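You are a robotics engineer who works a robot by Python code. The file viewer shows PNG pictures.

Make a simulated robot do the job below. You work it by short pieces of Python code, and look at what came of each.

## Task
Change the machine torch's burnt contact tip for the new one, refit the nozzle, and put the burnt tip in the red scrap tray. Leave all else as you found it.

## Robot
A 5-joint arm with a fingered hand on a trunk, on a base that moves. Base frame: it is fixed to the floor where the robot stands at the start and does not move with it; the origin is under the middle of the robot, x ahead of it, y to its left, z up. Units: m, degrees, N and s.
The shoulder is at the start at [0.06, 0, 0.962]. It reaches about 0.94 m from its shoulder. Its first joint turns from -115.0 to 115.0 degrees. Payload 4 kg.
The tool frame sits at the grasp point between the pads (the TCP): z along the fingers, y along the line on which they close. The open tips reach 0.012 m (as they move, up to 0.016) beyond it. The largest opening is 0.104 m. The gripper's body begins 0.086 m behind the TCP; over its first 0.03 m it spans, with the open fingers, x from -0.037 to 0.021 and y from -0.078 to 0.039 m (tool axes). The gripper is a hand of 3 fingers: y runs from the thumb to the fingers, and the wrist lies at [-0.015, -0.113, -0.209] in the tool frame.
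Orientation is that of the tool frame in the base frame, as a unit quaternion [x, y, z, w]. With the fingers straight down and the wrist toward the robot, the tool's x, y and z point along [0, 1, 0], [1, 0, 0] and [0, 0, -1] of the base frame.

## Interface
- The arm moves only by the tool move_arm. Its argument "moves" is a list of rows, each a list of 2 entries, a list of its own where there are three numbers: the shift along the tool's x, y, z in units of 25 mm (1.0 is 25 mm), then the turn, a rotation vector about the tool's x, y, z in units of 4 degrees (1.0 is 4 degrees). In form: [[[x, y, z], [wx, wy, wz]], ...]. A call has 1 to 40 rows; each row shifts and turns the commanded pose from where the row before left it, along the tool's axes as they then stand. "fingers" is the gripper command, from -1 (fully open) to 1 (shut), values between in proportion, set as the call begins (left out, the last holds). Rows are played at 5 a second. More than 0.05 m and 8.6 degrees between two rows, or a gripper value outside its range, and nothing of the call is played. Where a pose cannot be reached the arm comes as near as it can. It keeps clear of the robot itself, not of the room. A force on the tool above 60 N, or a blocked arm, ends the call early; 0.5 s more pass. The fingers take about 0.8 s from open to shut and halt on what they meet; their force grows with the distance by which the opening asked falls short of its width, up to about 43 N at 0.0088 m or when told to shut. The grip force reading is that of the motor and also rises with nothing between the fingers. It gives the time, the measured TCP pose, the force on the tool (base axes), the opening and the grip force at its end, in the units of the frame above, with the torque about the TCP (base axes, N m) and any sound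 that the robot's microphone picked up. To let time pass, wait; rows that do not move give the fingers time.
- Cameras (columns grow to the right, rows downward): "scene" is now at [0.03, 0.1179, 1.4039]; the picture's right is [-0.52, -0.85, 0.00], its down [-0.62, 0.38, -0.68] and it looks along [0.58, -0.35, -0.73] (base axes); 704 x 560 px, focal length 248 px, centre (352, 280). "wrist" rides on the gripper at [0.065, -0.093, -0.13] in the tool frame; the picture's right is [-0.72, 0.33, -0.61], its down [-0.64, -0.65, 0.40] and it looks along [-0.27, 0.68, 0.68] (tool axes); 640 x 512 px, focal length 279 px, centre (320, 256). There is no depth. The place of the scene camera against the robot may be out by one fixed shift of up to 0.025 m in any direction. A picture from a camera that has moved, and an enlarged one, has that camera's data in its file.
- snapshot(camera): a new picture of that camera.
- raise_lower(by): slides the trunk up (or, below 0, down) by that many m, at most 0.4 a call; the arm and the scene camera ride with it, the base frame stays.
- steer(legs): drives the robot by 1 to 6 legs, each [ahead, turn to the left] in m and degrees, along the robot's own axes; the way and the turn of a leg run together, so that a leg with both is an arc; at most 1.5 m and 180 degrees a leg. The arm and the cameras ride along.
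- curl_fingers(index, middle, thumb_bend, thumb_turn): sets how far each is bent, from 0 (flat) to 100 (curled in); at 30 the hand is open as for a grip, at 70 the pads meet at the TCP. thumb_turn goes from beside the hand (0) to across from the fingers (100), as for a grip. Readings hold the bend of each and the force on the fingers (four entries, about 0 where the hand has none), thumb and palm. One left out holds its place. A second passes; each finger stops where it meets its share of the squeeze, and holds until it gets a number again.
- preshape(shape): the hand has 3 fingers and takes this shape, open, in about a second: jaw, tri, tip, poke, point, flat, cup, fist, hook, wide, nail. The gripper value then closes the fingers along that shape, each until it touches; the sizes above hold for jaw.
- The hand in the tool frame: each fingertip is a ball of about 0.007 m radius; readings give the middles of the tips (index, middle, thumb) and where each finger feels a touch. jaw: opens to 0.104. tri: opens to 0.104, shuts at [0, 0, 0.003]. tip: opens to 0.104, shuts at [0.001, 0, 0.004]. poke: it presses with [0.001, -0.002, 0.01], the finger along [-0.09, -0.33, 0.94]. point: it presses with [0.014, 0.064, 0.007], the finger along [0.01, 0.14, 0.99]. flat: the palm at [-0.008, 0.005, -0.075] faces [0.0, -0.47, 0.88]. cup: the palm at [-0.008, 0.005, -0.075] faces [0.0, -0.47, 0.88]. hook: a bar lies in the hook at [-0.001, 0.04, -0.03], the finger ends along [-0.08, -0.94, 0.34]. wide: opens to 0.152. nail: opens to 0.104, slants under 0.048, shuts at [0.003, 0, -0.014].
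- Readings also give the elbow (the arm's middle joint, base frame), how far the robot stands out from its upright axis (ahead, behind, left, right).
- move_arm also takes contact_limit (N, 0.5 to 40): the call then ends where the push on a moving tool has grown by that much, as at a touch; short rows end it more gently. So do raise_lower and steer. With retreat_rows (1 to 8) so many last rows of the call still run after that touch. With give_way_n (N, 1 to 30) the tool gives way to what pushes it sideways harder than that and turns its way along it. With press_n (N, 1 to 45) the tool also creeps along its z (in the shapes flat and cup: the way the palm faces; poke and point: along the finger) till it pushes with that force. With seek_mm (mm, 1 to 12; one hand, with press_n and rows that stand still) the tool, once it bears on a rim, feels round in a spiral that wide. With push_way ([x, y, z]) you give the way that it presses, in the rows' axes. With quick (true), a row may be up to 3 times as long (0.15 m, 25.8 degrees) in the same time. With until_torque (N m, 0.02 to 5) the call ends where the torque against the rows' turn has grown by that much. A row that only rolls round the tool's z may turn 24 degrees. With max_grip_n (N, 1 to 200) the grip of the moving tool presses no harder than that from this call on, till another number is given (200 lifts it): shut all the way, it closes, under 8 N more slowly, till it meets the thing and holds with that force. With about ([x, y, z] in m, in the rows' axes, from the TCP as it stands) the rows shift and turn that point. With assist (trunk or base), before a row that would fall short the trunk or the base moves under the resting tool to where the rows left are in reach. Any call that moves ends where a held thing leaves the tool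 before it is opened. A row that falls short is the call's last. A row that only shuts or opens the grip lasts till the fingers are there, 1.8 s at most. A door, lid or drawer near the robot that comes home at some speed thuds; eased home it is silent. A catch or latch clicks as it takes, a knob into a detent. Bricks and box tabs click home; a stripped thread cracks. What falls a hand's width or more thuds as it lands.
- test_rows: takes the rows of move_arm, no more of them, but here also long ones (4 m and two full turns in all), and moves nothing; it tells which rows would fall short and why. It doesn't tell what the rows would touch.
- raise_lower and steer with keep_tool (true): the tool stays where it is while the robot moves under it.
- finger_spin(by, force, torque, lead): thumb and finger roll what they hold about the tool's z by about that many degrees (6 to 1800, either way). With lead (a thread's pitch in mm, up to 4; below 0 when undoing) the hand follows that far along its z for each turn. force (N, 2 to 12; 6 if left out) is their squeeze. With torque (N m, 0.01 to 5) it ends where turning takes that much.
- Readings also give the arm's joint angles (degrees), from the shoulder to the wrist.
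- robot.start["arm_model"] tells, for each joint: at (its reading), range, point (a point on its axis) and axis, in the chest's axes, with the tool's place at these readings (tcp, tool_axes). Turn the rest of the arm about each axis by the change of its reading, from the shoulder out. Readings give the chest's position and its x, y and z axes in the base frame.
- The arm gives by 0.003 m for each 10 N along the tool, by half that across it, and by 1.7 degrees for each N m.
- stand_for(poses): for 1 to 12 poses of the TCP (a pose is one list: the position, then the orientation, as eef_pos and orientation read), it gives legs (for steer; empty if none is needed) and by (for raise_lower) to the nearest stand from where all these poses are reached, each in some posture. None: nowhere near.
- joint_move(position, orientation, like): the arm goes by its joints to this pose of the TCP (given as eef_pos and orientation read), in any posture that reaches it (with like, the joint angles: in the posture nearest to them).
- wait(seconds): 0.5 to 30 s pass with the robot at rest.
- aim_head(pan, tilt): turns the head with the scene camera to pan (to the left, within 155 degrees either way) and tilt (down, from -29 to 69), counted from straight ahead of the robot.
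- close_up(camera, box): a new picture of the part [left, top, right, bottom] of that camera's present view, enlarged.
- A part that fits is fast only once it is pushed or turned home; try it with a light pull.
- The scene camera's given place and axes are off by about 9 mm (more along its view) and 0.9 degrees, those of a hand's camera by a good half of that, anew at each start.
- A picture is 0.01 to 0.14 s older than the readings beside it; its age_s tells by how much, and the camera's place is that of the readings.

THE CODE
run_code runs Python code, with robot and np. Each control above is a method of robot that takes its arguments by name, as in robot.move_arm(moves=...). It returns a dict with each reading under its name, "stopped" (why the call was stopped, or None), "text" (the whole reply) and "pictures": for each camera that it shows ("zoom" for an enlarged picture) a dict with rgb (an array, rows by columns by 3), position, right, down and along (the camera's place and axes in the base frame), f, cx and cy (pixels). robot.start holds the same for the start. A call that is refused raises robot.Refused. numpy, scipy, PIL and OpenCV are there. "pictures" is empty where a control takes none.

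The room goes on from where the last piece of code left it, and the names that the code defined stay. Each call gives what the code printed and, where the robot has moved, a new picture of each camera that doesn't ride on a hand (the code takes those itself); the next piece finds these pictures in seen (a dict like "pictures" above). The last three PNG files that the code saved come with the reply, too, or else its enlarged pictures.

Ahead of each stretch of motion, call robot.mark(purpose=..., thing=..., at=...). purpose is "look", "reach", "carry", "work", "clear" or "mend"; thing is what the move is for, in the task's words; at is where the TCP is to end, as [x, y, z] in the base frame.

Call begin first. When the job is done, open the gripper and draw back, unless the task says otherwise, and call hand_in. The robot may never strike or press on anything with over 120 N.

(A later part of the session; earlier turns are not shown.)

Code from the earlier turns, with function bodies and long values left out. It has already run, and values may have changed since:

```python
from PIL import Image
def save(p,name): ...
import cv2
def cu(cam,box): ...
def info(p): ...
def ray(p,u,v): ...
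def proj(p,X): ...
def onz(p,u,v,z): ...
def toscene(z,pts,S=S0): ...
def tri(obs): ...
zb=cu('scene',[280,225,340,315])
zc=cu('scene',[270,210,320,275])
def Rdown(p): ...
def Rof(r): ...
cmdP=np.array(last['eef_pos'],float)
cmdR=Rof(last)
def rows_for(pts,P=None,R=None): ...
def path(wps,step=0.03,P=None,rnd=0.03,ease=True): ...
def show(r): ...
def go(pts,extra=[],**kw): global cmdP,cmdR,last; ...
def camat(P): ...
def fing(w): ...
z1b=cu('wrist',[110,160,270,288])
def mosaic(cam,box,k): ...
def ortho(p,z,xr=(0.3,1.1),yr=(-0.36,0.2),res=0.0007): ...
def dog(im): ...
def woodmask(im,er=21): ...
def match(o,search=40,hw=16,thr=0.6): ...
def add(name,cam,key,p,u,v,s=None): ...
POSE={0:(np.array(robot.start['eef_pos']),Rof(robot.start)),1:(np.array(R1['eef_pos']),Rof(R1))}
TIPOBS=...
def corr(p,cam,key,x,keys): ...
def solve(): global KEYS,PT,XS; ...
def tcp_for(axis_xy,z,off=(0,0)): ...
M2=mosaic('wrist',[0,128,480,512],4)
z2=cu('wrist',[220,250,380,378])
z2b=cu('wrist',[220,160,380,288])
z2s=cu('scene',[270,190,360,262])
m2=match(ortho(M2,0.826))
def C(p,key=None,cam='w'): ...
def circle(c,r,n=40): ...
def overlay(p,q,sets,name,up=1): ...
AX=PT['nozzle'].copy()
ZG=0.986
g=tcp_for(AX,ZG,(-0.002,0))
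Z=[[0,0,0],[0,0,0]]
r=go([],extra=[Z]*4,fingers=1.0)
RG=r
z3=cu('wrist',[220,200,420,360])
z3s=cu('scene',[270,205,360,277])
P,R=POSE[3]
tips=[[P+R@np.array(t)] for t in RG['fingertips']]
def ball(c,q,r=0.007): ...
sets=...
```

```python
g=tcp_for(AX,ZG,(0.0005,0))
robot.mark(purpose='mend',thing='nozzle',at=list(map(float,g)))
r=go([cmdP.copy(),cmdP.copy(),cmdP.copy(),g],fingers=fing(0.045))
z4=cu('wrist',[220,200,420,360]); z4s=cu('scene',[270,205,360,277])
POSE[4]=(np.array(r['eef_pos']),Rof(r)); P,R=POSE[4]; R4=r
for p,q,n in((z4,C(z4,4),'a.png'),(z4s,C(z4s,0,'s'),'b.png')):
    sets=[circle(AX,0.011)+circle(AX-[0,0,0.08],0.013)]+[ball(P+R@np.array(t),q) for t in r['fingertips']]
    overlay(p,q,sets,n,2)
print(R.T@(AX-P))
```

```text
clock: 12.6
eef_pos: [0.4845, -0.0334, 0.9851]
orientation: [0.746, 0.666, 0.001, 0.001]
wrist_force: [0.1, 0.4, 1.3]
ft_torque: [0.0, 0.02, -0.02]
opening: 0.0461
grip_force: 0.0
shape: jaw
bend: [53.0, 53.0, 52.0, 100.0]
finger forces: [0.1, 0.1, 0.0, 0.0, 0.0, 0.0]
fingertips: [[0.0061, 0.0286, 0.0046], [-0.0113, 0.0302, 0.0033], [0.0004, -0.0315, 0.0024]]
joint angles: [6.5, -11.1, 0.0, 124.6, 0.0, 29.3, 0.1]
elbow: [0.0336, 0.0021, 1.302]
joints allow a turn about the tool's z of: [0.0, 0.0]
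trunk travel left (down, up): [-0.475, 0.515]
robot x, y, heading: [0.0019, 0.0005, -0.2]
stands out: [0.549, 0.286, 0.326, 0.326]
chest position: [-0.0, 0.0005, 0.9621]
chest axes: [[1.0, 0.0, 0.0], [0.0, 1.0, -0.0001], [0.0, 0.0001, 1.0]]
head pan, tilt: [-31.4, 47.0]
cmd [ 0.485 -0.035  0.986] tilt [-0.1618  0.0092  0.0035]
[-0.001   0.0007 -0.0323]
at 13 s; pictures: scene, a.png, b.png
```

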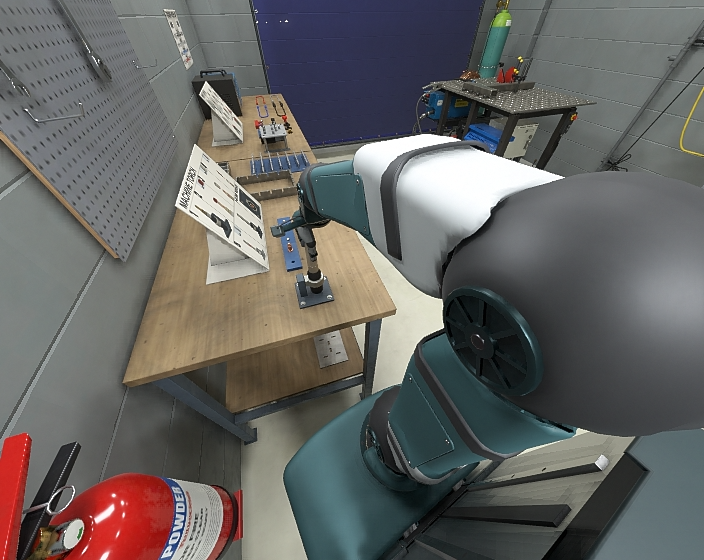

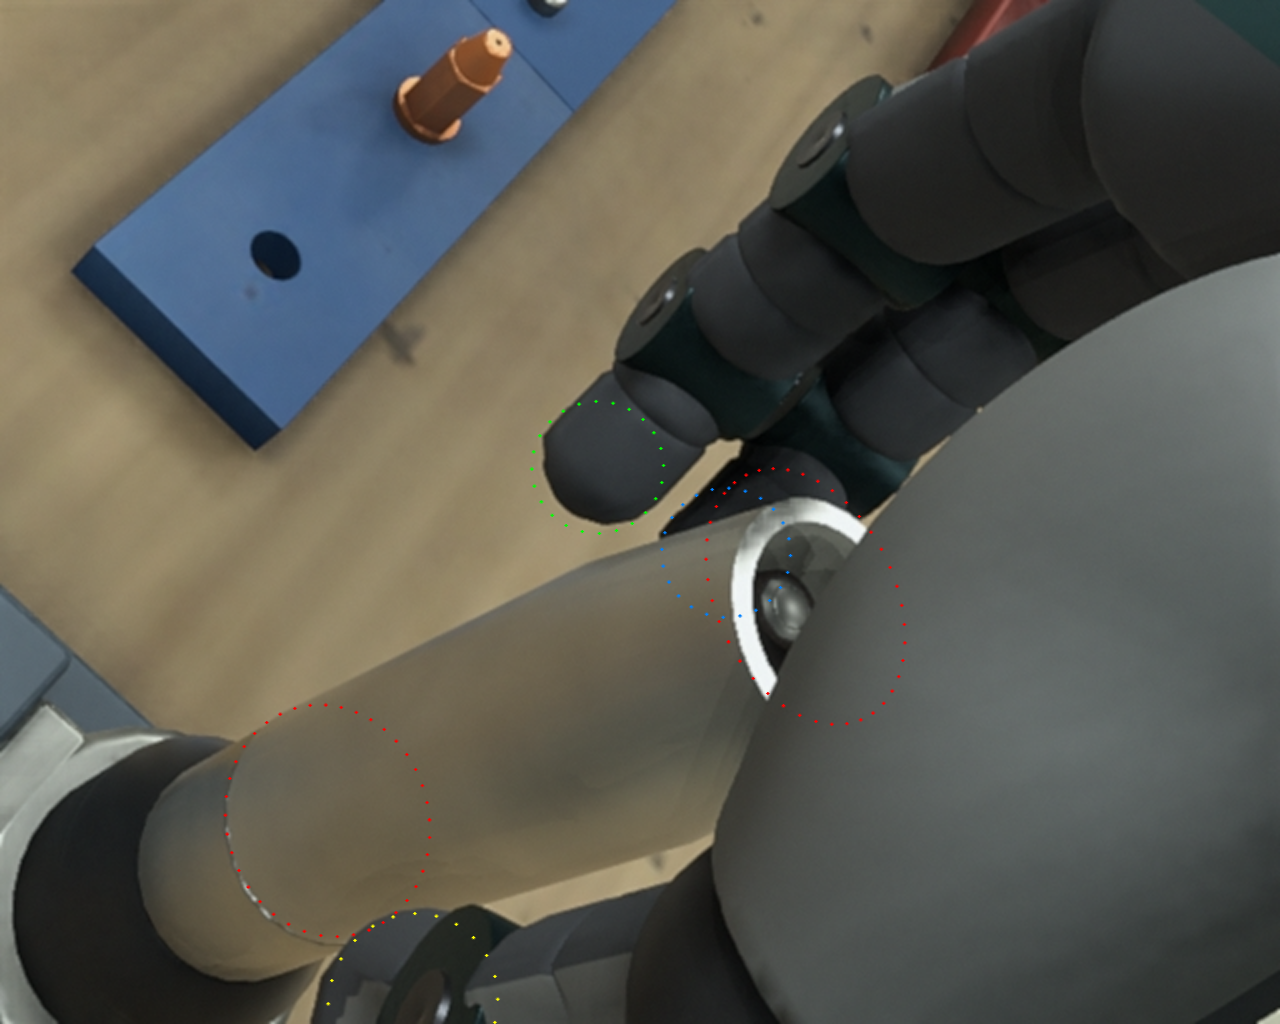

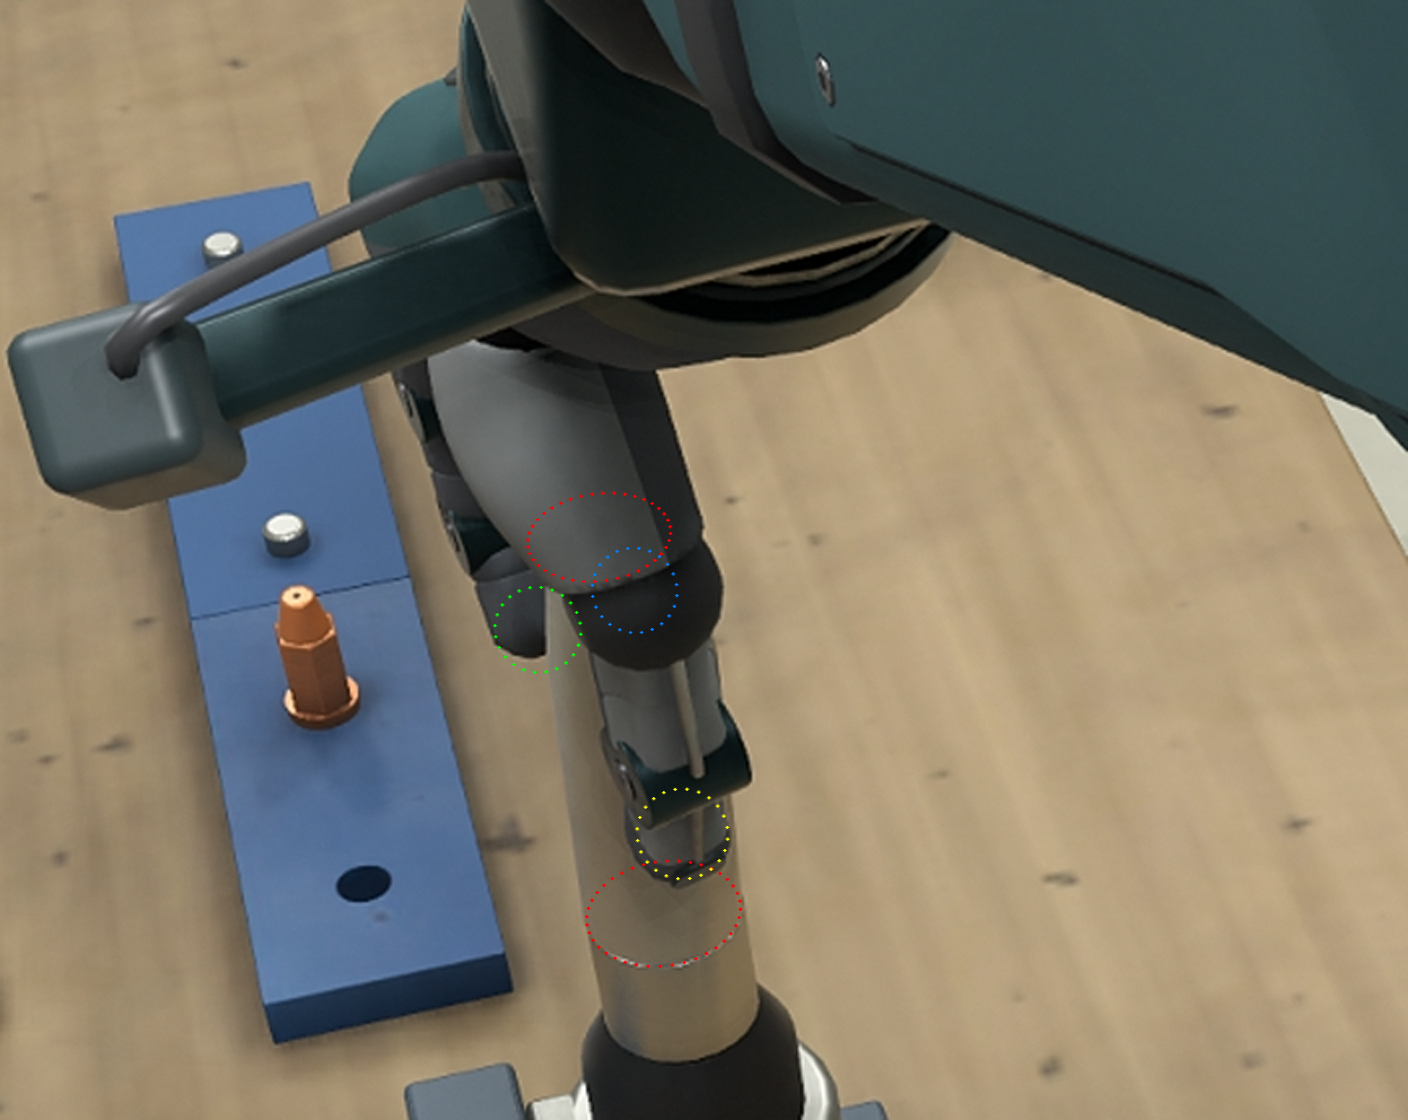

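```python
g=cmdP+cmdR@np.array([-0.002,0.0005,0])
r=go([g,g]); 
r=go([],extra=[Z]*3,fingers=1.0,max_grip_n=8); R5=r
z5=cu('wrist',[220,200,420,360]); z5s=cu('scene',[270,205,360,277])
POSE[5]=(np.array(r['eef_pos']),Rof(r)); P,R=POSE[5]
for p,q,n in((z5,C(z5,5),'a.png'),(z5s,C(z5s,0,'s'),'b.png')):
    sets=[circle(AX,0.011)+circle(AX-[0,0,0.08],0.013)]+[ball(P+R@np.array(t),q) for t in r['fingertips']]
    overlay(p,q,sets,n,2)
print(R.T@(AX-P))
```

```text
clock: 13.0
eef_pos: [0.4842, -0.0351, 0.9873]
orientation: [0.747, 0.664, 0.0, 0.001]
wrist_force: [-0.3, -0.6, 0.2]
ft_torque: [0.01, 0.0, 0.0]
opening: 0.0461
grip_force: 0.0
shape: jaw
bend: [53.0, 53.0, 52.0, 100.0]
finger forces: [0.0, 0.1, 0.0, 0.1, 0.1, 0.0]
fingertips: [[0.0061, 0.0286, 0.0046], [-0.0113, 0.0302, 0.0033], [0.0004, -0.0315, 0.0024]]
joint angles: [6.8, -11.1, 0.0, 124.6, 0.0, 29.3, -0.1]
elbow: [0.0336, 0.0021, 1.302]
joints allow a turn about the tool's z of: [0.0, 0.0]
trunk travel left (down, up): [-0.475, 0.515]
robot x, y, heading: [0.0019, 0.0005, -0.2]
stands out: [0.549, 0.286, 0.326, 0.326]
chest position: [-0.0001, 0.0004, 0.9621]
chest axes: [[1.0, 0.0, 0.0], [0.0, 1.0, 0.0], [0.0, 0.0, 1.0]]
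head pan, tilt: [-31.4, 47.0]
cmd [ 0.4852 -0.037   0.986 ] tilt [-0.0857 -0.0762  0.0187]
clock: 15.1
eef_pos: [0.4843, -0.035, 0.9871]
orientation: [0.747, 0.664, 0.0, 0.001]
wrist_force: [0.4, -0.6, 0.8]
mean force: [0.3, -0.05, 0.04]
ft_torque: [0.03, -0.03, 0.02]
opening: 0.0221
grip_force: 5.9
shape: jaw
bend: [61.0, 62.0, 62.0, 100.0]
finger forces: [2.9, 2.3, 0.0, 0.0, 5.0, 0.0]
fingertips: [[0.0065, 0.0196, 0.0041], [-0.0116, 0.0188, 0.0042], [0.0, -0.0161, 0.0034]]
touch: [[0.0034, 0.0147, 0.0039], [-0.0091, 0.0127, 0.0044], [0.0007, -0.0107, 0.0025]]
joint angles: [6.8, -11.1, 0.0, 124.6, 0.0, 29.2, -0.1]
elbow: [0.0336, 0.0021, 1.302]
joints allow a turn about the tool's z of: [0.0, 0.0]
trunk travel left (down, up): [-0.475, 0.515]
robot x, y, heading: [0.0019, 0.0005, -0.2]
stands out: [0.54, 0.286, 0.326, 0.326]
chest position: [-0.0001, 0.0005, 0.9621]
chest axes: [[1.0, 0.0, -0.0001], [0.0, 1.0, -0.0001], [0.0001, 0.0001, 1.0]]
head pan, tilt: [-31.4, 47.0]
cmd [ 0.4852 -0.037   0.986 ] tilt [-0.0857 -0.0762  0.0336]
[ 0.0006  0.0007 -0.0303]
at 15 s; pictures: scene, a.png, b.png
```

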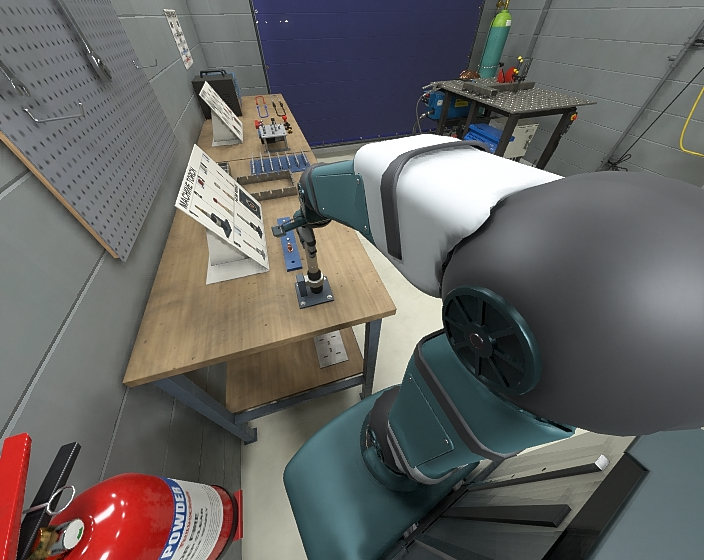

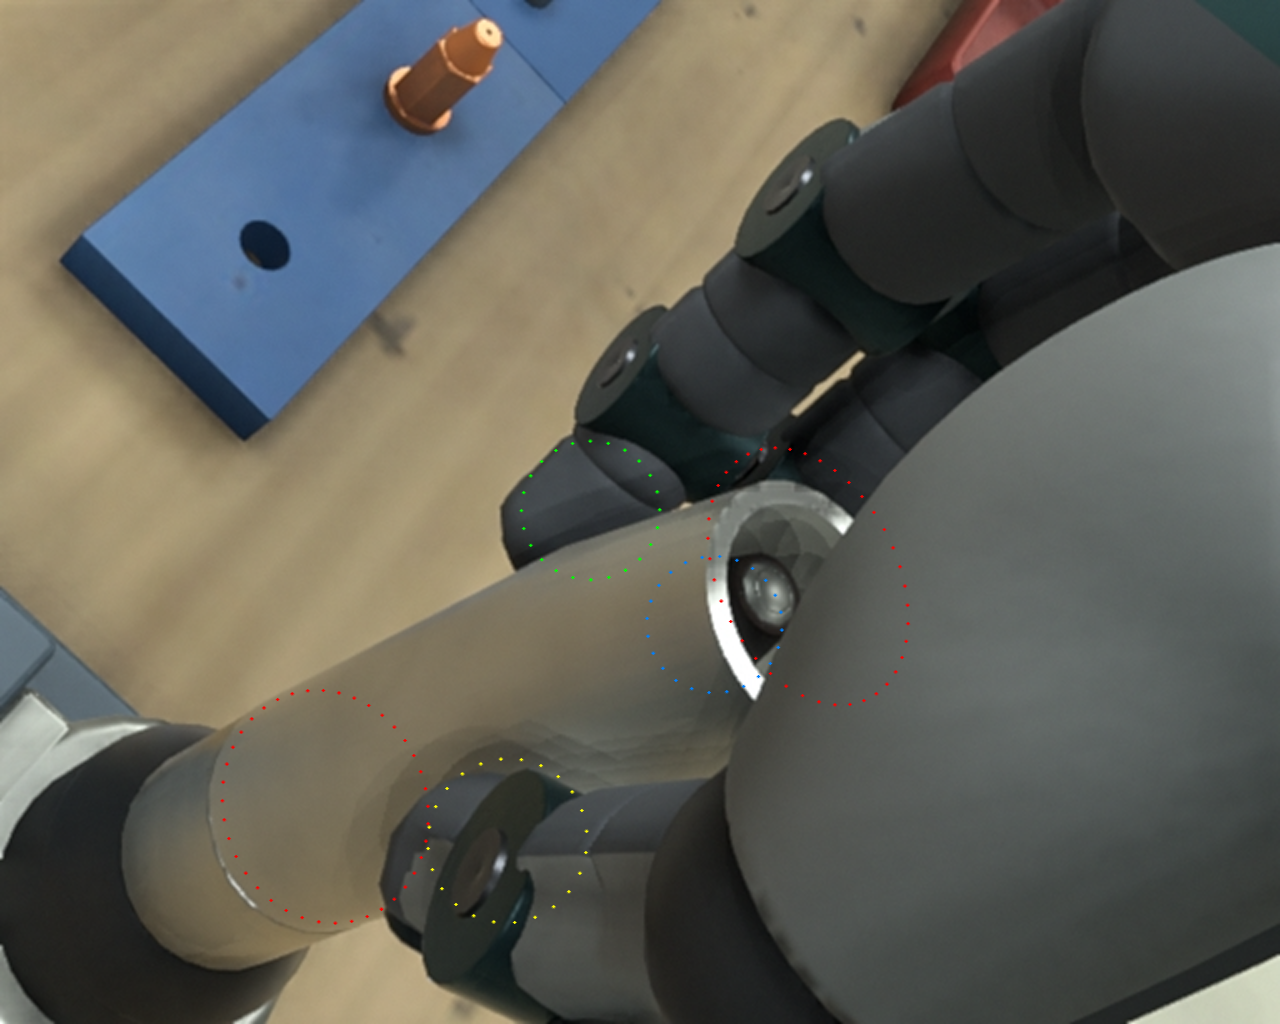

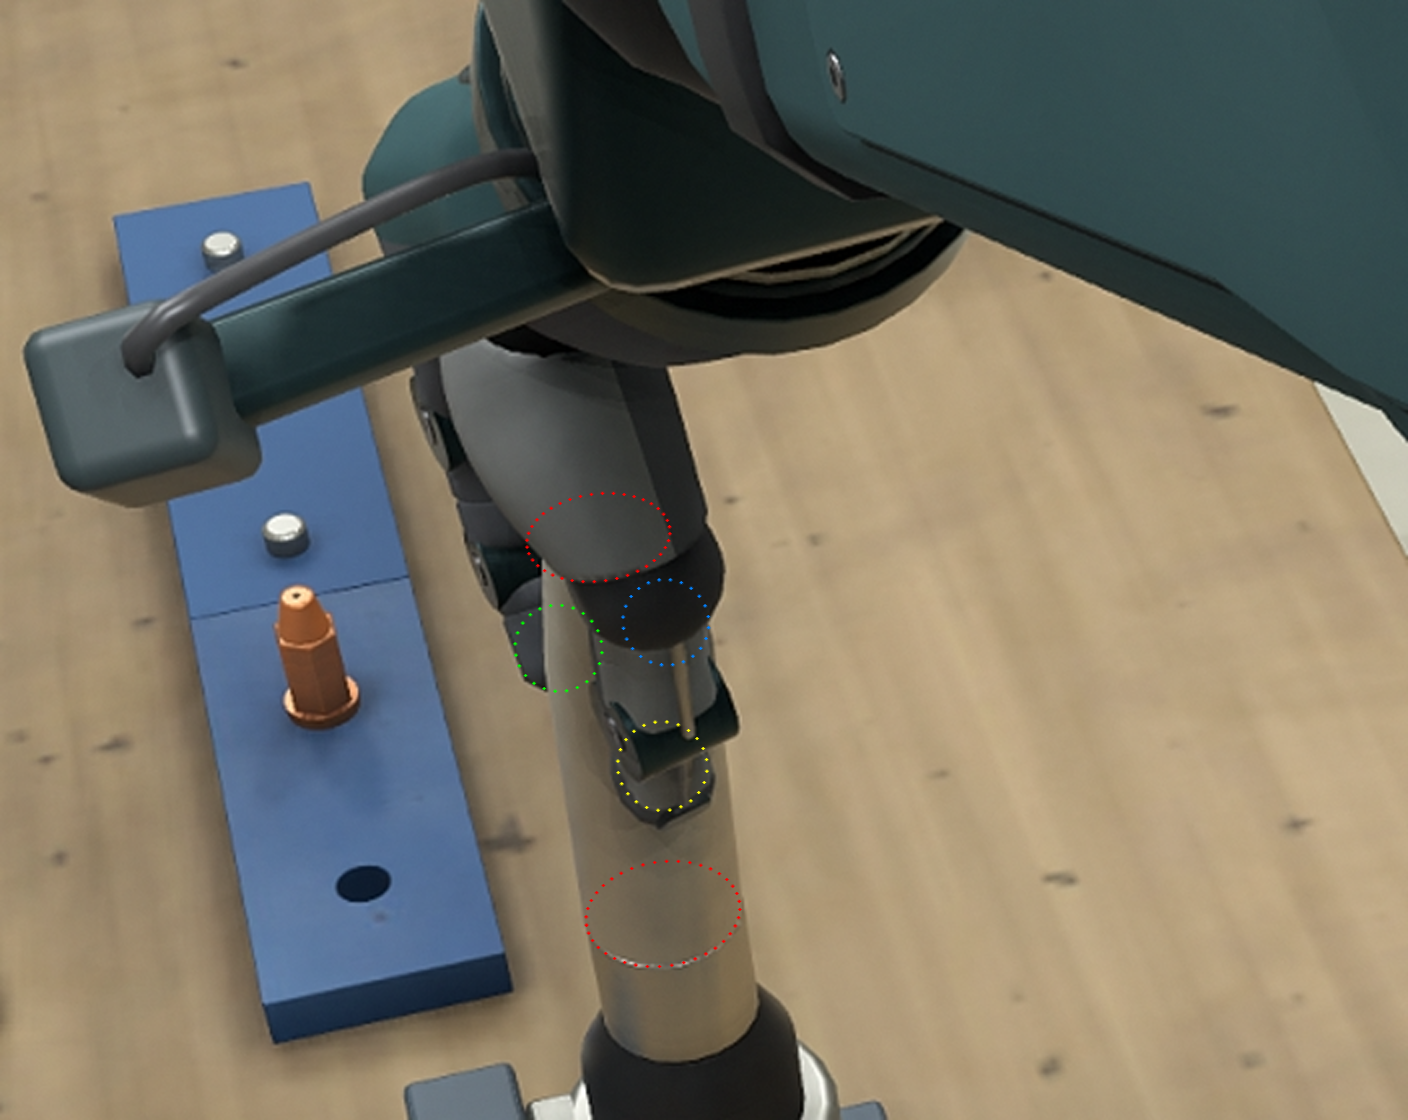

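```python
def circ3(T):
    T=np.array(T,float)[:,:2]; A=np.c_[2*T,np.ones(3)]; s=np.linalg.solve(A,(T**2).sum(1)); return s[:2],np.sqrt(s[2]+s[:2]@s[:2])
print(circ3(r['touch']),circ3(r['fingertips']))
g=cmdP+cmdR@np.array([0.001,0.0005,0]); GN=g.copy()
robot.mark(purpose='work',thing='nozzle',at=[float(g[0]),float(g[1]),float(g[2]+0.09)])
r=go([g,g,g]+[g+[0,0,0.004*i] for i in range(1,4)],fingers=1.0,max_grip_n=20,contact_limit=25)
print(circ3(r['fingertips']))
save(cu('wrist',[200,200,400,360]),'a.png'); save(cu('scene',[270,205,360,277]),'b.png')
```

```text
(array([-0.001 ,  0.0023]), np.float64(0.01314186162994142)) (array([-0.0018,  0.0027]), np.float64(0.018860993184442974))
clock: 16.8
eef_pos: [0.4861, -0.0341, 0.9975]
orientation: [0.747, 0.664, 0.001, 0.0]
wrist_force: [0.0, -0.8, -4.5]
ft_torque: [0.02, 0.02, 0.02]
opening: 0.0194
grip_force: 20.1
shape: jaw
bend: [62.0, 62.0, 63.0, 100.0]
finger forces: [10.2, 6.5, 0.0, 0.0, 17.0, 0.0]
fingertips: [[0.0065, 0.0178, 0.0038], [-0.0123, 0.0175, 0.004], [0.0008, -0.0161, 0.0022]]
touch: [[0.0051, 0.0141, 0.004], [-0.009, 0.0131, 0.004], [0.0008, -0.0112, 0.002]]
joint angles: [6.7, -11.5, 0.0, 123.0, 0.0, 31.2, 0.0]
elbow: [0.0273, 0.0028, 1.3009]
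joints allow a turn about the tool's z of: [0.0, 0.0]
trunk travel left (down, up): [-0.475, 0.515]
robot x, y, heading: [0.0019, 0.0005, -0.2]
stands out: [0.541, 0.286, 0.326, 0.326]
chest position: [0.0002, 0.0004, 0.9622]
chest axes: [[1.0, 0.0, -0.0004], [0.0, 1.0, 0.0], [0.0004, 0.0, 1.0]]
head pan, tilt: [-31.4, 47.0]
cmd [ 0.4858 -0.0361  0.998 ] tilt [-0.0763  0.0856  0.1818]
(array([-0.0026,  0.0019]), np.float64(0.018336350562998992))
at 17 s; pictures: scene, a.png, b.png
```

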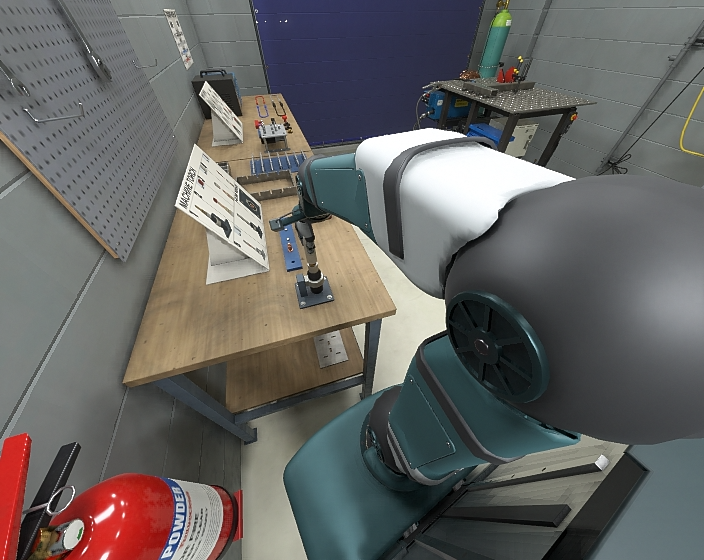

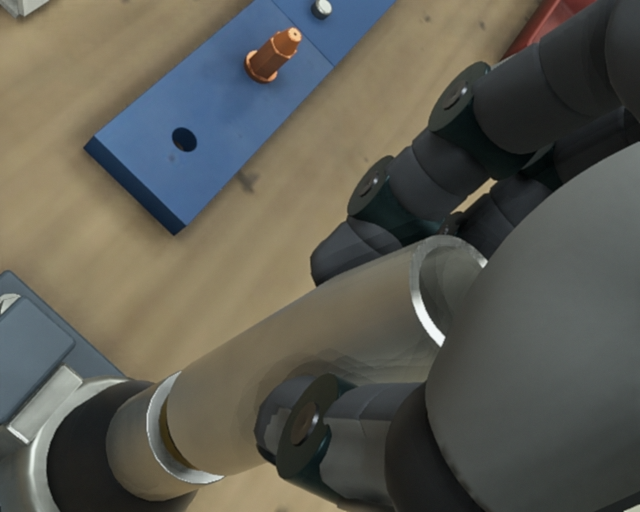

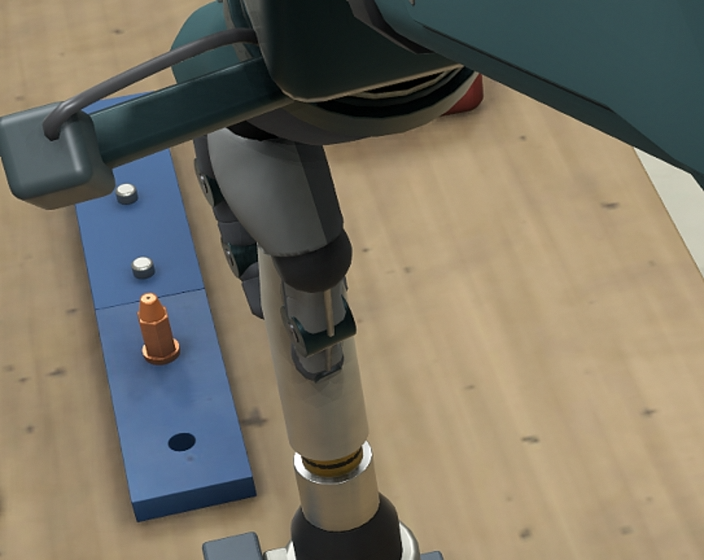

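```python
r=go(path([GN+[0,0,0.096]],step=0.012)); R6=r
POSE[6]=(np.array(r['eef_pos']),Rof(r)); CMD={6:cmdP.copy()}
print(circ3(r['fingertips']))
z6=cu('wrist',[180,240,380,400]); z6s=cu('scene',[270,205,360,277]); M6=mosaic('wrist',[0,128,480,512],4)
z6b=cu('wrist',[190,300,297,385])
save(z6,'a.png'); save(z6s,'b.png'); save(z6b,'c.png')
```

```text
clock: 19.3
eef_pos: [0.486, -0.0349, 1.082]
orientation: [0.747, 0.664, 0.001, 0.0]
wrist_force: [0.6, 0.5, -2.2]
ft_torque: [-0.01, 0.05, -0.01]
opening: 0.0188
grip_force: 19.4
shape: jaw
bend: [62.0, 62.0, 64.0, 100.0]
finger forces: [12.4, 8.9, 0.0, 0.0, 18.1, 0.0]
fingertips: [[0.0054, 0.0174, 0.0041], [-0.0114, 0.0166, 0.0037], [0.0008, -0.0158, 0.0024]]
touch: [[0.003, 0.0143, 0.0032], [-0.0087, 0.0131, 0.0043], [0.0007, -0.0112, 0.0033]]
joint angles: [6.7, -13.7, 0.0, 111.3, 0.0, 45.1, 0.0]
elbow: [0.0154, 0.0032, 1.3021]
joints allow a turn about the tool's z of: [0.0, 0.0]
trunk travel left (down, up): [-0.475, 0.515]
robot x, y, heading: [0.0019, 0.0005, -0.2]
stands out: [0.541, 0.286, 0.326, 0.326]
chest position: [-0.0, 0.0005, 0.9621]
chest axes: [[1.0, 0.0, -0.0001], [0.0, 1.0, -0.0001], [0.0001, 0.0001, 1.0]]
head pan, tilt: [-31.4, 47.0]
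heard: pop
cmd [ 0.4858 -0.0361  1.082 ] tilt [-0.0762  0.0856  0.0736]
(array([-0.0023,  0.0015]), np.float64(0.017611769718939428))
at 19 s; pictures: scene, a.png, b.png, c.png
```

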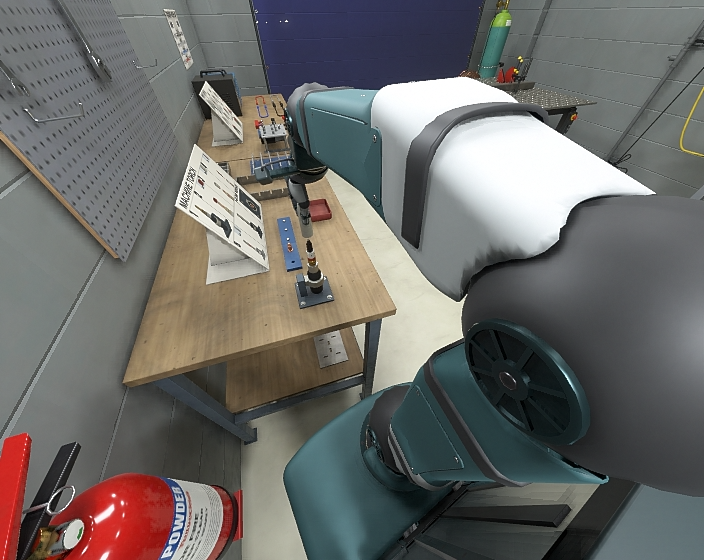

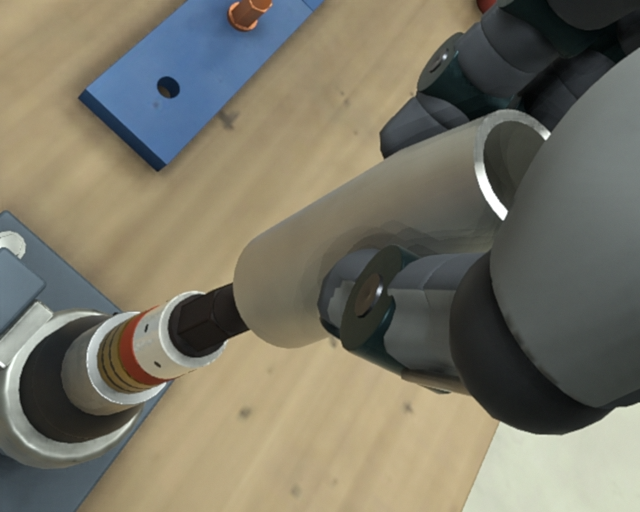

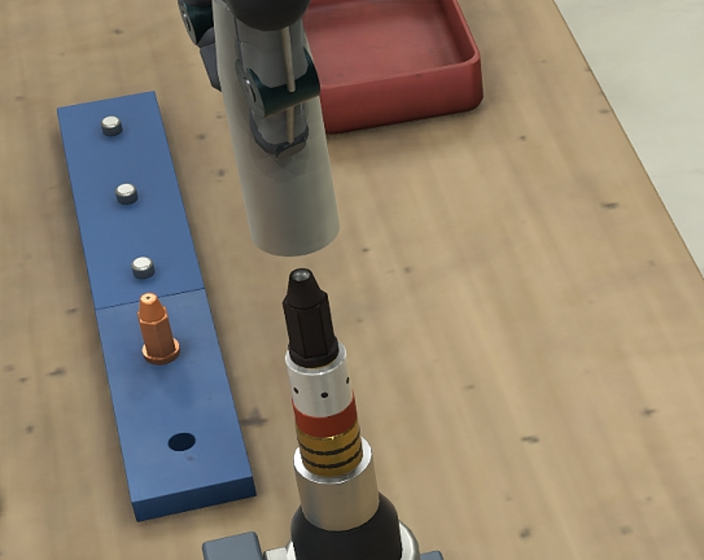

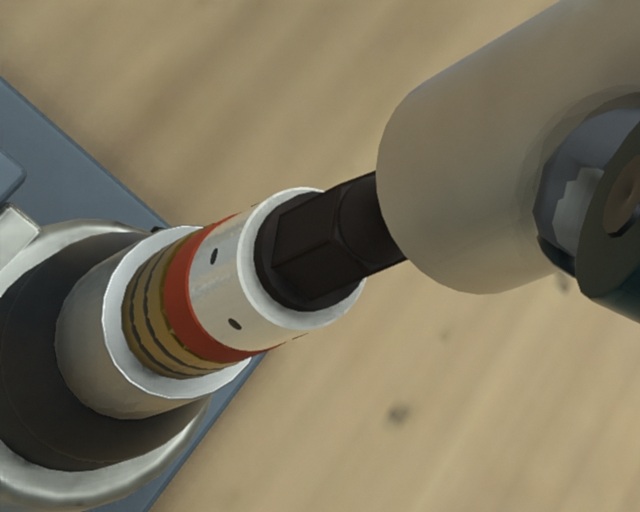

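```python
m6=match(ortho(M6,0.826)); print(len(m6))
for k,uv in m6.items(): add('b%d'%k,'w',6,M6,*uv)
add('hole','w',6,z6,168,87)
add('hole','w',5,z5,265/2,245/2); add('newtip','w',5,z5,489/2,32/2)
add('hole','w',4,z4,276/2,255/2); add('newtip','w',4,z4,499/2,42/2)
solve(); AX=PT['nozzle'].copy()
P,R=POSE[6]
def tcirc(P,R,c,r,n=40): return [P+R@(np.array(c)+[r*np.cos(t),r*np.sin(t),0]) for t in np.linspace(0,2*np.pi,n,endpoint=False)]
e=XS[13+6*KEYS.index(6):19+6*KEYS.index(6)]; print(e)
sets=[tcirc(P+e[:3],R,(-0.002,0.0018,-0.0305),0.011)+tcirc(P+e[:3],R,(-0.002,0.0018,0.0495),0.013),circle([AX[0],AX[1],0.937],0.013)+circle([AX[0],AX[1],0.982],0.0095),circle([AX[0],AX[1],1.013],0.003,12)]
overlay(z6,C(z6,6),sets,'a.png',2); overlay(z6s,C(z6s,0,'s'),sets,'b.png',2)
```

```text
34
rms 0.37614947236392704 scene [-0.0115 -0.0032 -0.0148] [ 0.4805 -0.073   0.8464] wrist [-0.005   0.0025  0.0002] [0.0006 0.0013 0.001 ] [ 0.3044  0.2053 -0.3033] bench 0.822123573813683 0.001513214733335143
tipres [ 0.1267 -0.1809 -1.5352  1.0182  0.2203 -0.0663 -0.0356 -1.109 ]
bolt [ 0.442  -0.0537  0.8328] [0.0013 0.0007 0.0017]
hole [ 0.633  -0.0183  0.833 ] [0.0017 0.0009 0.0017]
newtip [ 0.6913 -0.0319  0.8643] [0.0018 0.001  0.0016]
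nozzle [ 0.485  -0.0346  1.0173] [0.0013 0.0007 0.0012]
peg1 [ 0.7495 -0.0454  0.8383] [0.0022 0.0012 0.002 ]
peg2 [ 0.8069 -0.0589  0.8393] [0.0025 0.0013 0.0021]
peg3 [ 0.8655 -0.0726  0.8389] [0.0029 0.0015 0.0023]
plate [ 0.5243 -0.0848  0.8286] [0.0014 0.0008 0.0018]
rackc [ 0.8902 -0.1036  0.8326] [0.0022 0.0015 0.0016]
[-0.0001  0.0003 -0.0002  0.0006  0.0013  0.0003]
at 19 s; pictures: a.png, b.png
```

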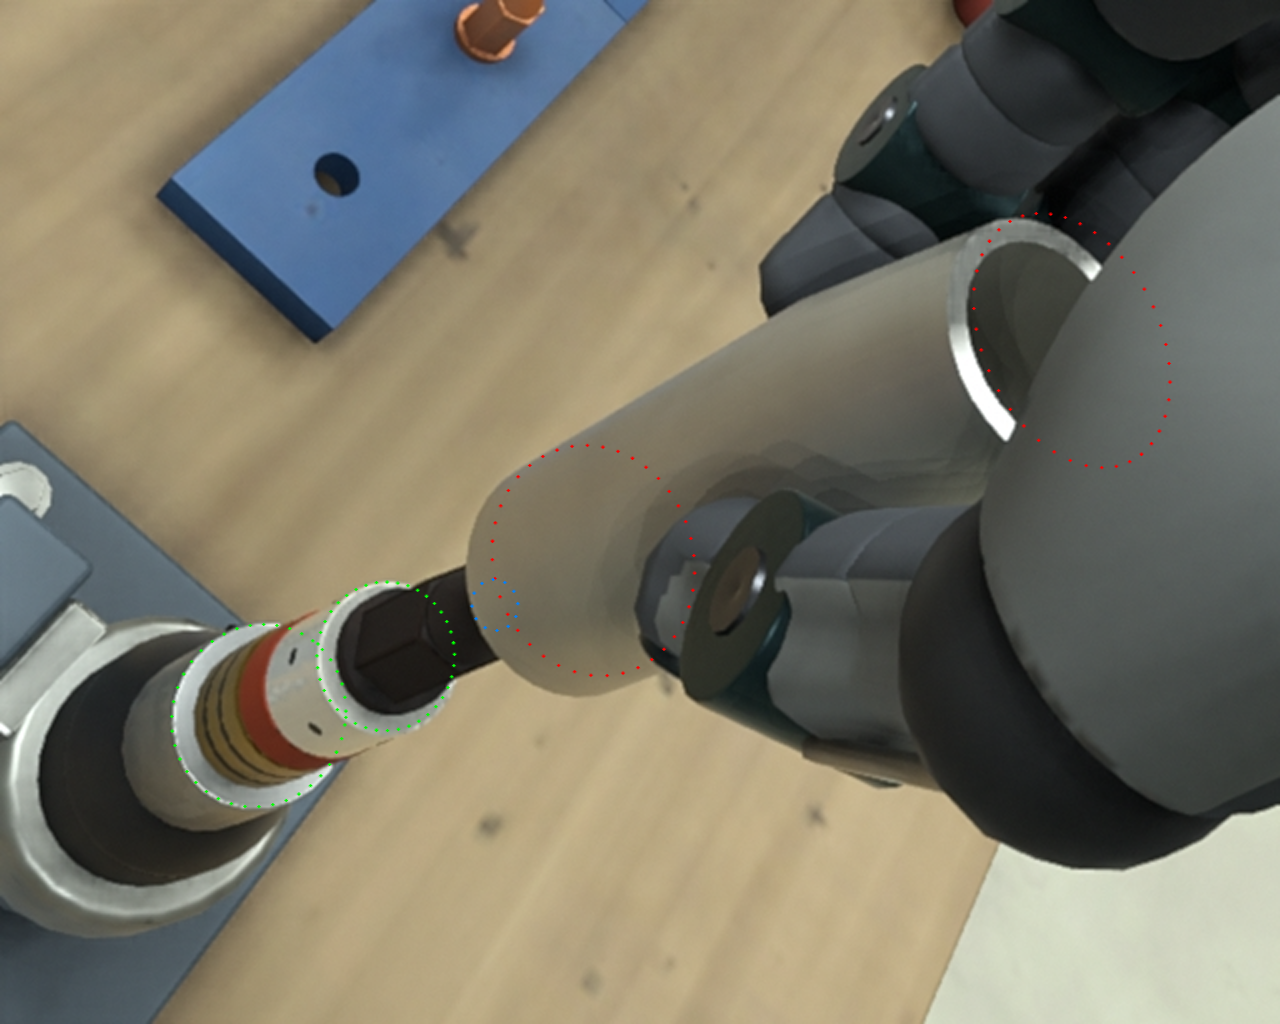

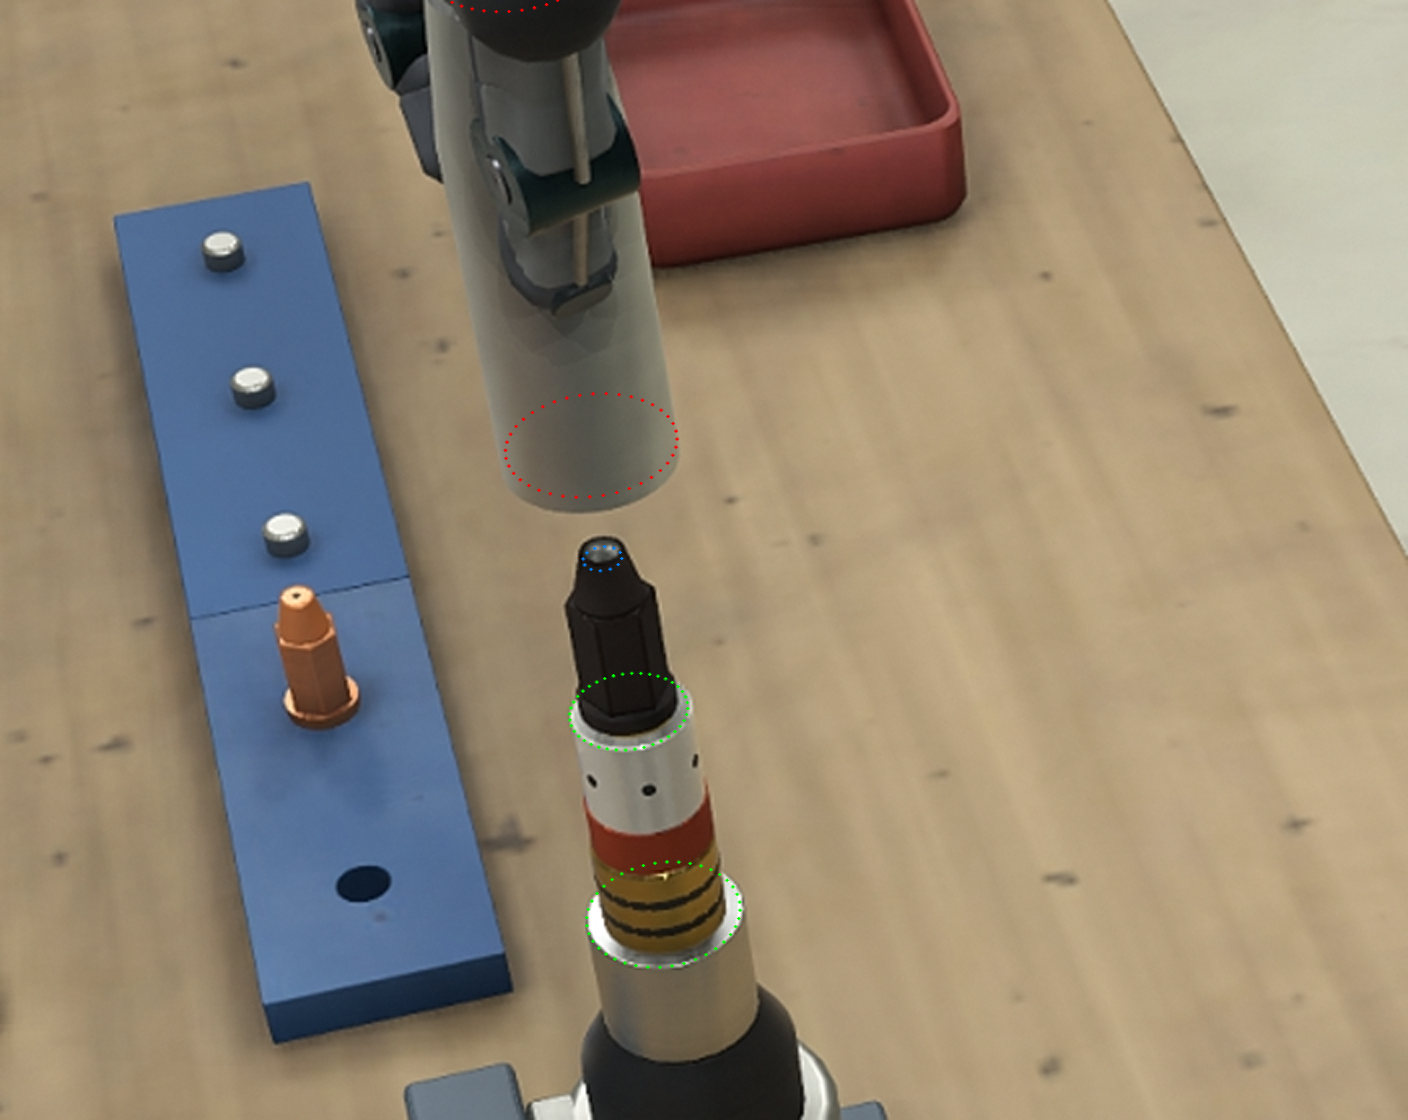

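```python
g=tcp_for(PT['peg2'],0.907,(-0.002,0.001))
pts=path([(0.62,-0.045,1.075),g+[-0.01,0,0.07],g],step=0.035,rnd=0.08)
t=robot.test_rows(moves=rows_for(pts)[0])['text']; print(t)
assert t.startswith('every')
robot.mark(purpose='carry',thing='nozzle',at=[float(g[0]),float(g[1]),0.885])
r=go(pts); R7=r
POSE[7]=(np.array(r['eef_pos']),Rof(r)); CMD[7]=cmdP.copy()
z7=cu('wrist',[200,260,360,388]); z7s=cu('scene',[260,185,340,249]); M7=mosaic('wrist',[0,0,480,512],4)
save(z7,'a.png'); save(z7s,'b.png'); Image.fromarray(M7['rgb'][::2,::2]).save('c.png')
```

```text
every row is in reach
fingertips at the last pose, as now bent (base frame): [[0.824, -0.052, 0.903], [0.822, -0.068, 0.903], [0.79, -0.053, 0.904]]
clock: 23.3
eef_pos: [0.8048, -0.0561, 0.9077]
orientation: [0.74, 0.672, 0.0, 0.0]
wrist_force: [0.3, -0.2, -2.4]
ft_torque: [0.02, -0.01, 0.0]
opening: 0.0188
grip_force: 20.4
shape: jaw
bend: [63.0, 62.0, 64.0, 100.0]
finger forces: [12.2, 8.7, 0.0, 0.1, 18.7, 0.1]
fingertips: [[0.007, 0.0173, 0.0029], [-0.0114, 0.0166, 0.0037], [0.0, -0.0159, 0.0029]]
touch: [[0.0055, 0.0138, 0.0038], [-0.0082, 0.0137, 0.003], [0.0005, -0.0103, 0.003]]
joint angles: [5.4, 48.6, 0.0, 54.0, 0.0, 40.3, 0.1]
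elbow: [0.3372, -0.0262, 1.1608]
joints allow a turn about the tool's z of: [0.0, 0.0]
trunk travel left (down, up): [-0.475, 0.515]
robot x, y, heading: [0.0019, 0.0005, -0.2]
stands out: [0.861, 0.286, 0.326, 0.326]
chest position: [0.0001, 0.0005, 0.9621]
chest axes: [[1.0, 0.0, -0.0002], [0.0, 1.0, -0.0001], [0.0002, 0.0001, 1.0]]
head pan, tilt: [-31.4, 47.0]
cmd [ 0.8061 -0.0568  0.907 ] tilt [0.     0.     0.0768]
at 23 s; pictures: scene, a.png, b.png, c.png
```

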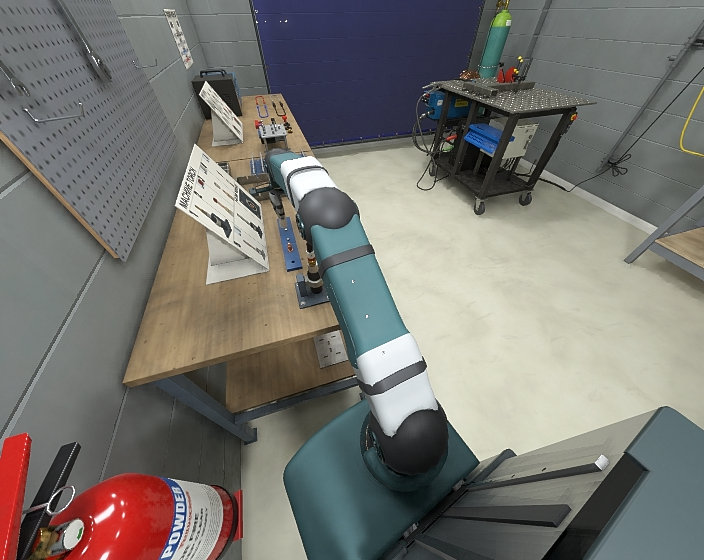

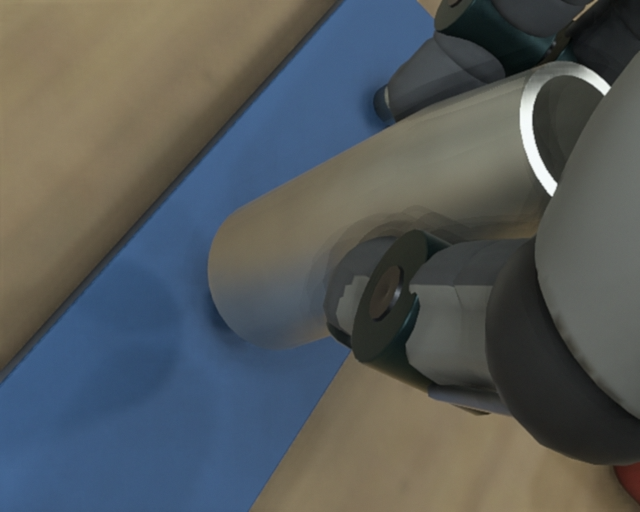

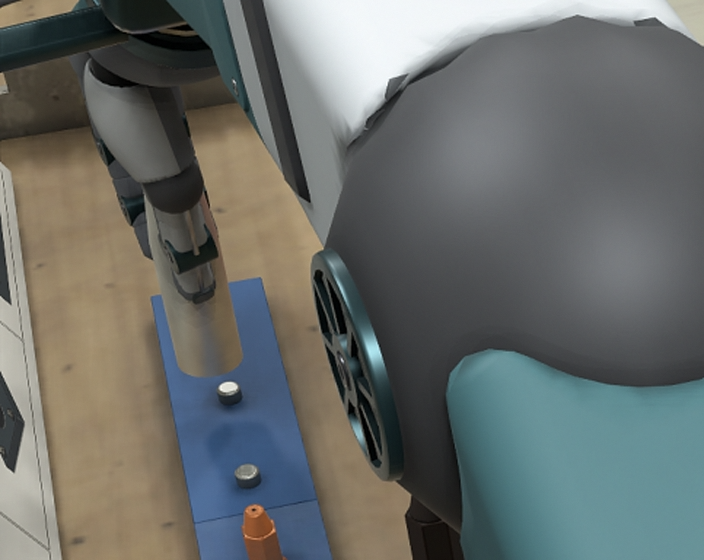

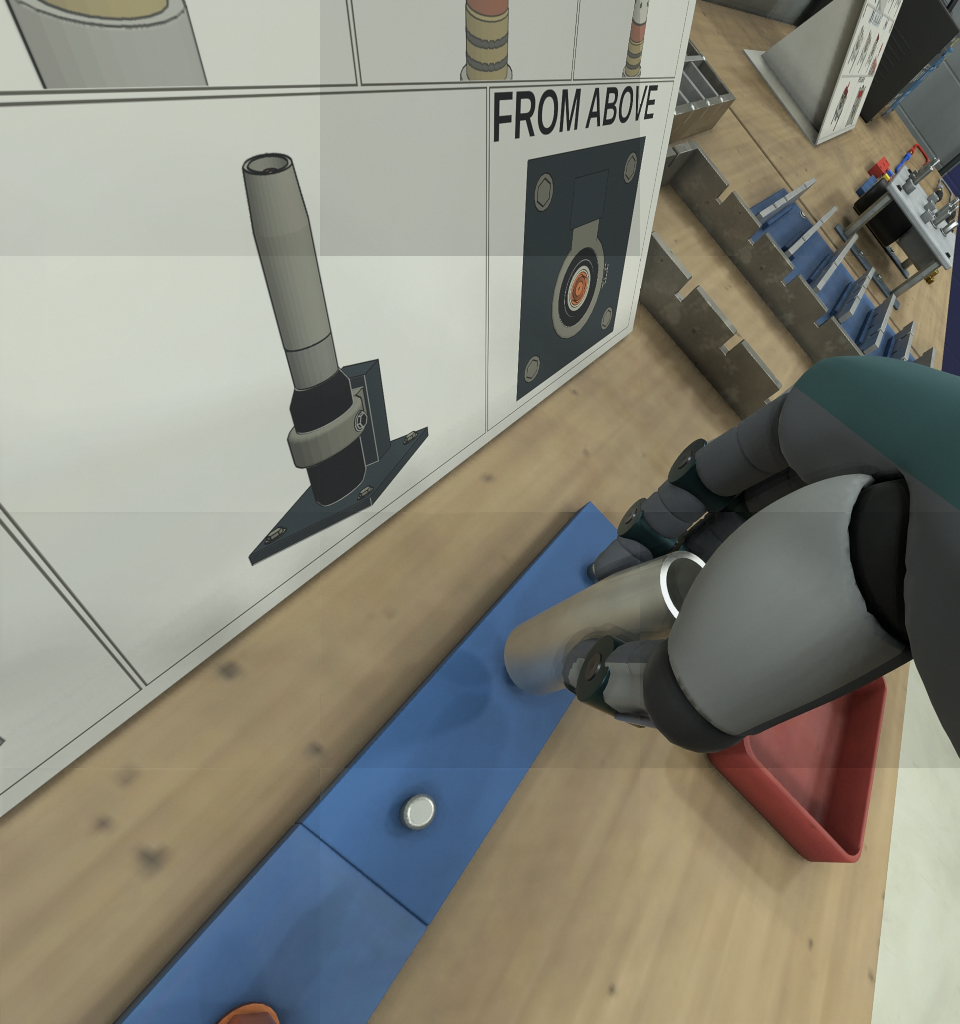

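```python
m7=match(ortho(M7,0.826)); print(len(m7))
for k,uv in m7.items(): add('b%d'%k,'w',7,M7,*uv)
z7p=cu('wrist',[160,360,267,445]); 
add('peg1','w',7,M7,419.5*2,811*2)
add('rackd','w',7,M7,590*2,502*2); add('rackd','s',0,zc,197,77); add('rackd','w',2,z2b,382,62)
add('racke','w',7,M7,303*2,824*2); add('racke','s',0,zc,240,300); add('racke','w',2,z2b,209,211); add('racke','w',1,z1b,177,200)
add('rackf','w',7,M7,428*2,925*2); add('rackf','s',0,zc,360,276); add('rackf','w',2,z2b,290,296); add('rackf','w',1,z1b,290,276)
add('peg2','s',0,z7s,229.5,388); add('peg1','s',0,z7s,247.5,471)
solve(); AX=PT['nozzle'].copy()
P,R=POSE[7]; e=XS[13+6*KEYS.index(7):19+6*KEYS.index(7)]; print(e)
sets=[tcirc(P+e[:3],R,(-0.002,0.0018,-0.028),0.011)+tcirc(P+e[:3],R,(-0.002,0.0005,0.052),0.013),circle(PT['peg2'],0.005,16),tcirc(P+e[:3],R,(-0.002,0.0005,P[2]-PT['peg2'][2]),0.013)]
overlay(z7,C(z7,7),sets,'a.png',2); overlay(z7s,C(z7s,0,'s'),sets,'b.png',2)
print(R.T@(PT['peg2']-P-e[:3]))
```

```text
7
rms 0.38107613403177815 scene [-0.0101 -0.0016 -0.0151] [ 0.4708 -0.0514  0.6382] wrist [-0.0049  0.0039  0.0011] [0.0005 0.0011 0.0009] [ 0.3187  0.2084 -0.106 ] bench 0.8207201685659931 0.0011081361969590602
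tipres [-0.0998  0.2412 -1.5725  1.496  -0.1508 -0.4336 -0.153  -0.9881]
bolt [ 0.4433 -0.054   0.8314] [0.0011 0.0006 0.0014]
hole [ 0.6347 -0.0193  0.8316] [0.0013 0.0007 0.0014]
newtip [ 0.693  -0.0331  0.8629] [0.0014 0.0007 0.0014]
nozzle [ 0.4865 -0.0351  1.0162] [0.0011 0.0006 0.001 ]
peg1 [ 0.7509 -0.0468  0.8374] [0.0012 0.0007 0.0011]
peg2 [ 0.8082 -0.0605  0.8383] [0.002  0.0009 0.0017]
peg3 [ 0.8673 -0.0744  0.8375] [0.0025 0.001  0.002 ]
plate [ 0.5256 -0.0855  0.8272] [0.0011 0.0007 0.0015]
rackc [ 0.8919 -0.1056  0.8311] [0.0015 0.0009 0.0013]
rackd [ 0.9008 -0.0572  0.8333] [0.0019 0.001  0.0017]
racke [ 0.737  -0.0188  0.8325] [0.0012 0.0007 0.0011]
rackf [ 0.726  -0.0664  0.8325] [0.0012 0.0007 0.0011]
[-0.0001  0.0003 -0.0001  0.0004  0.      0.0002]
[-0.0044  0.0039  0.0693]
at 23 s; pictures: a.png, b.png
```

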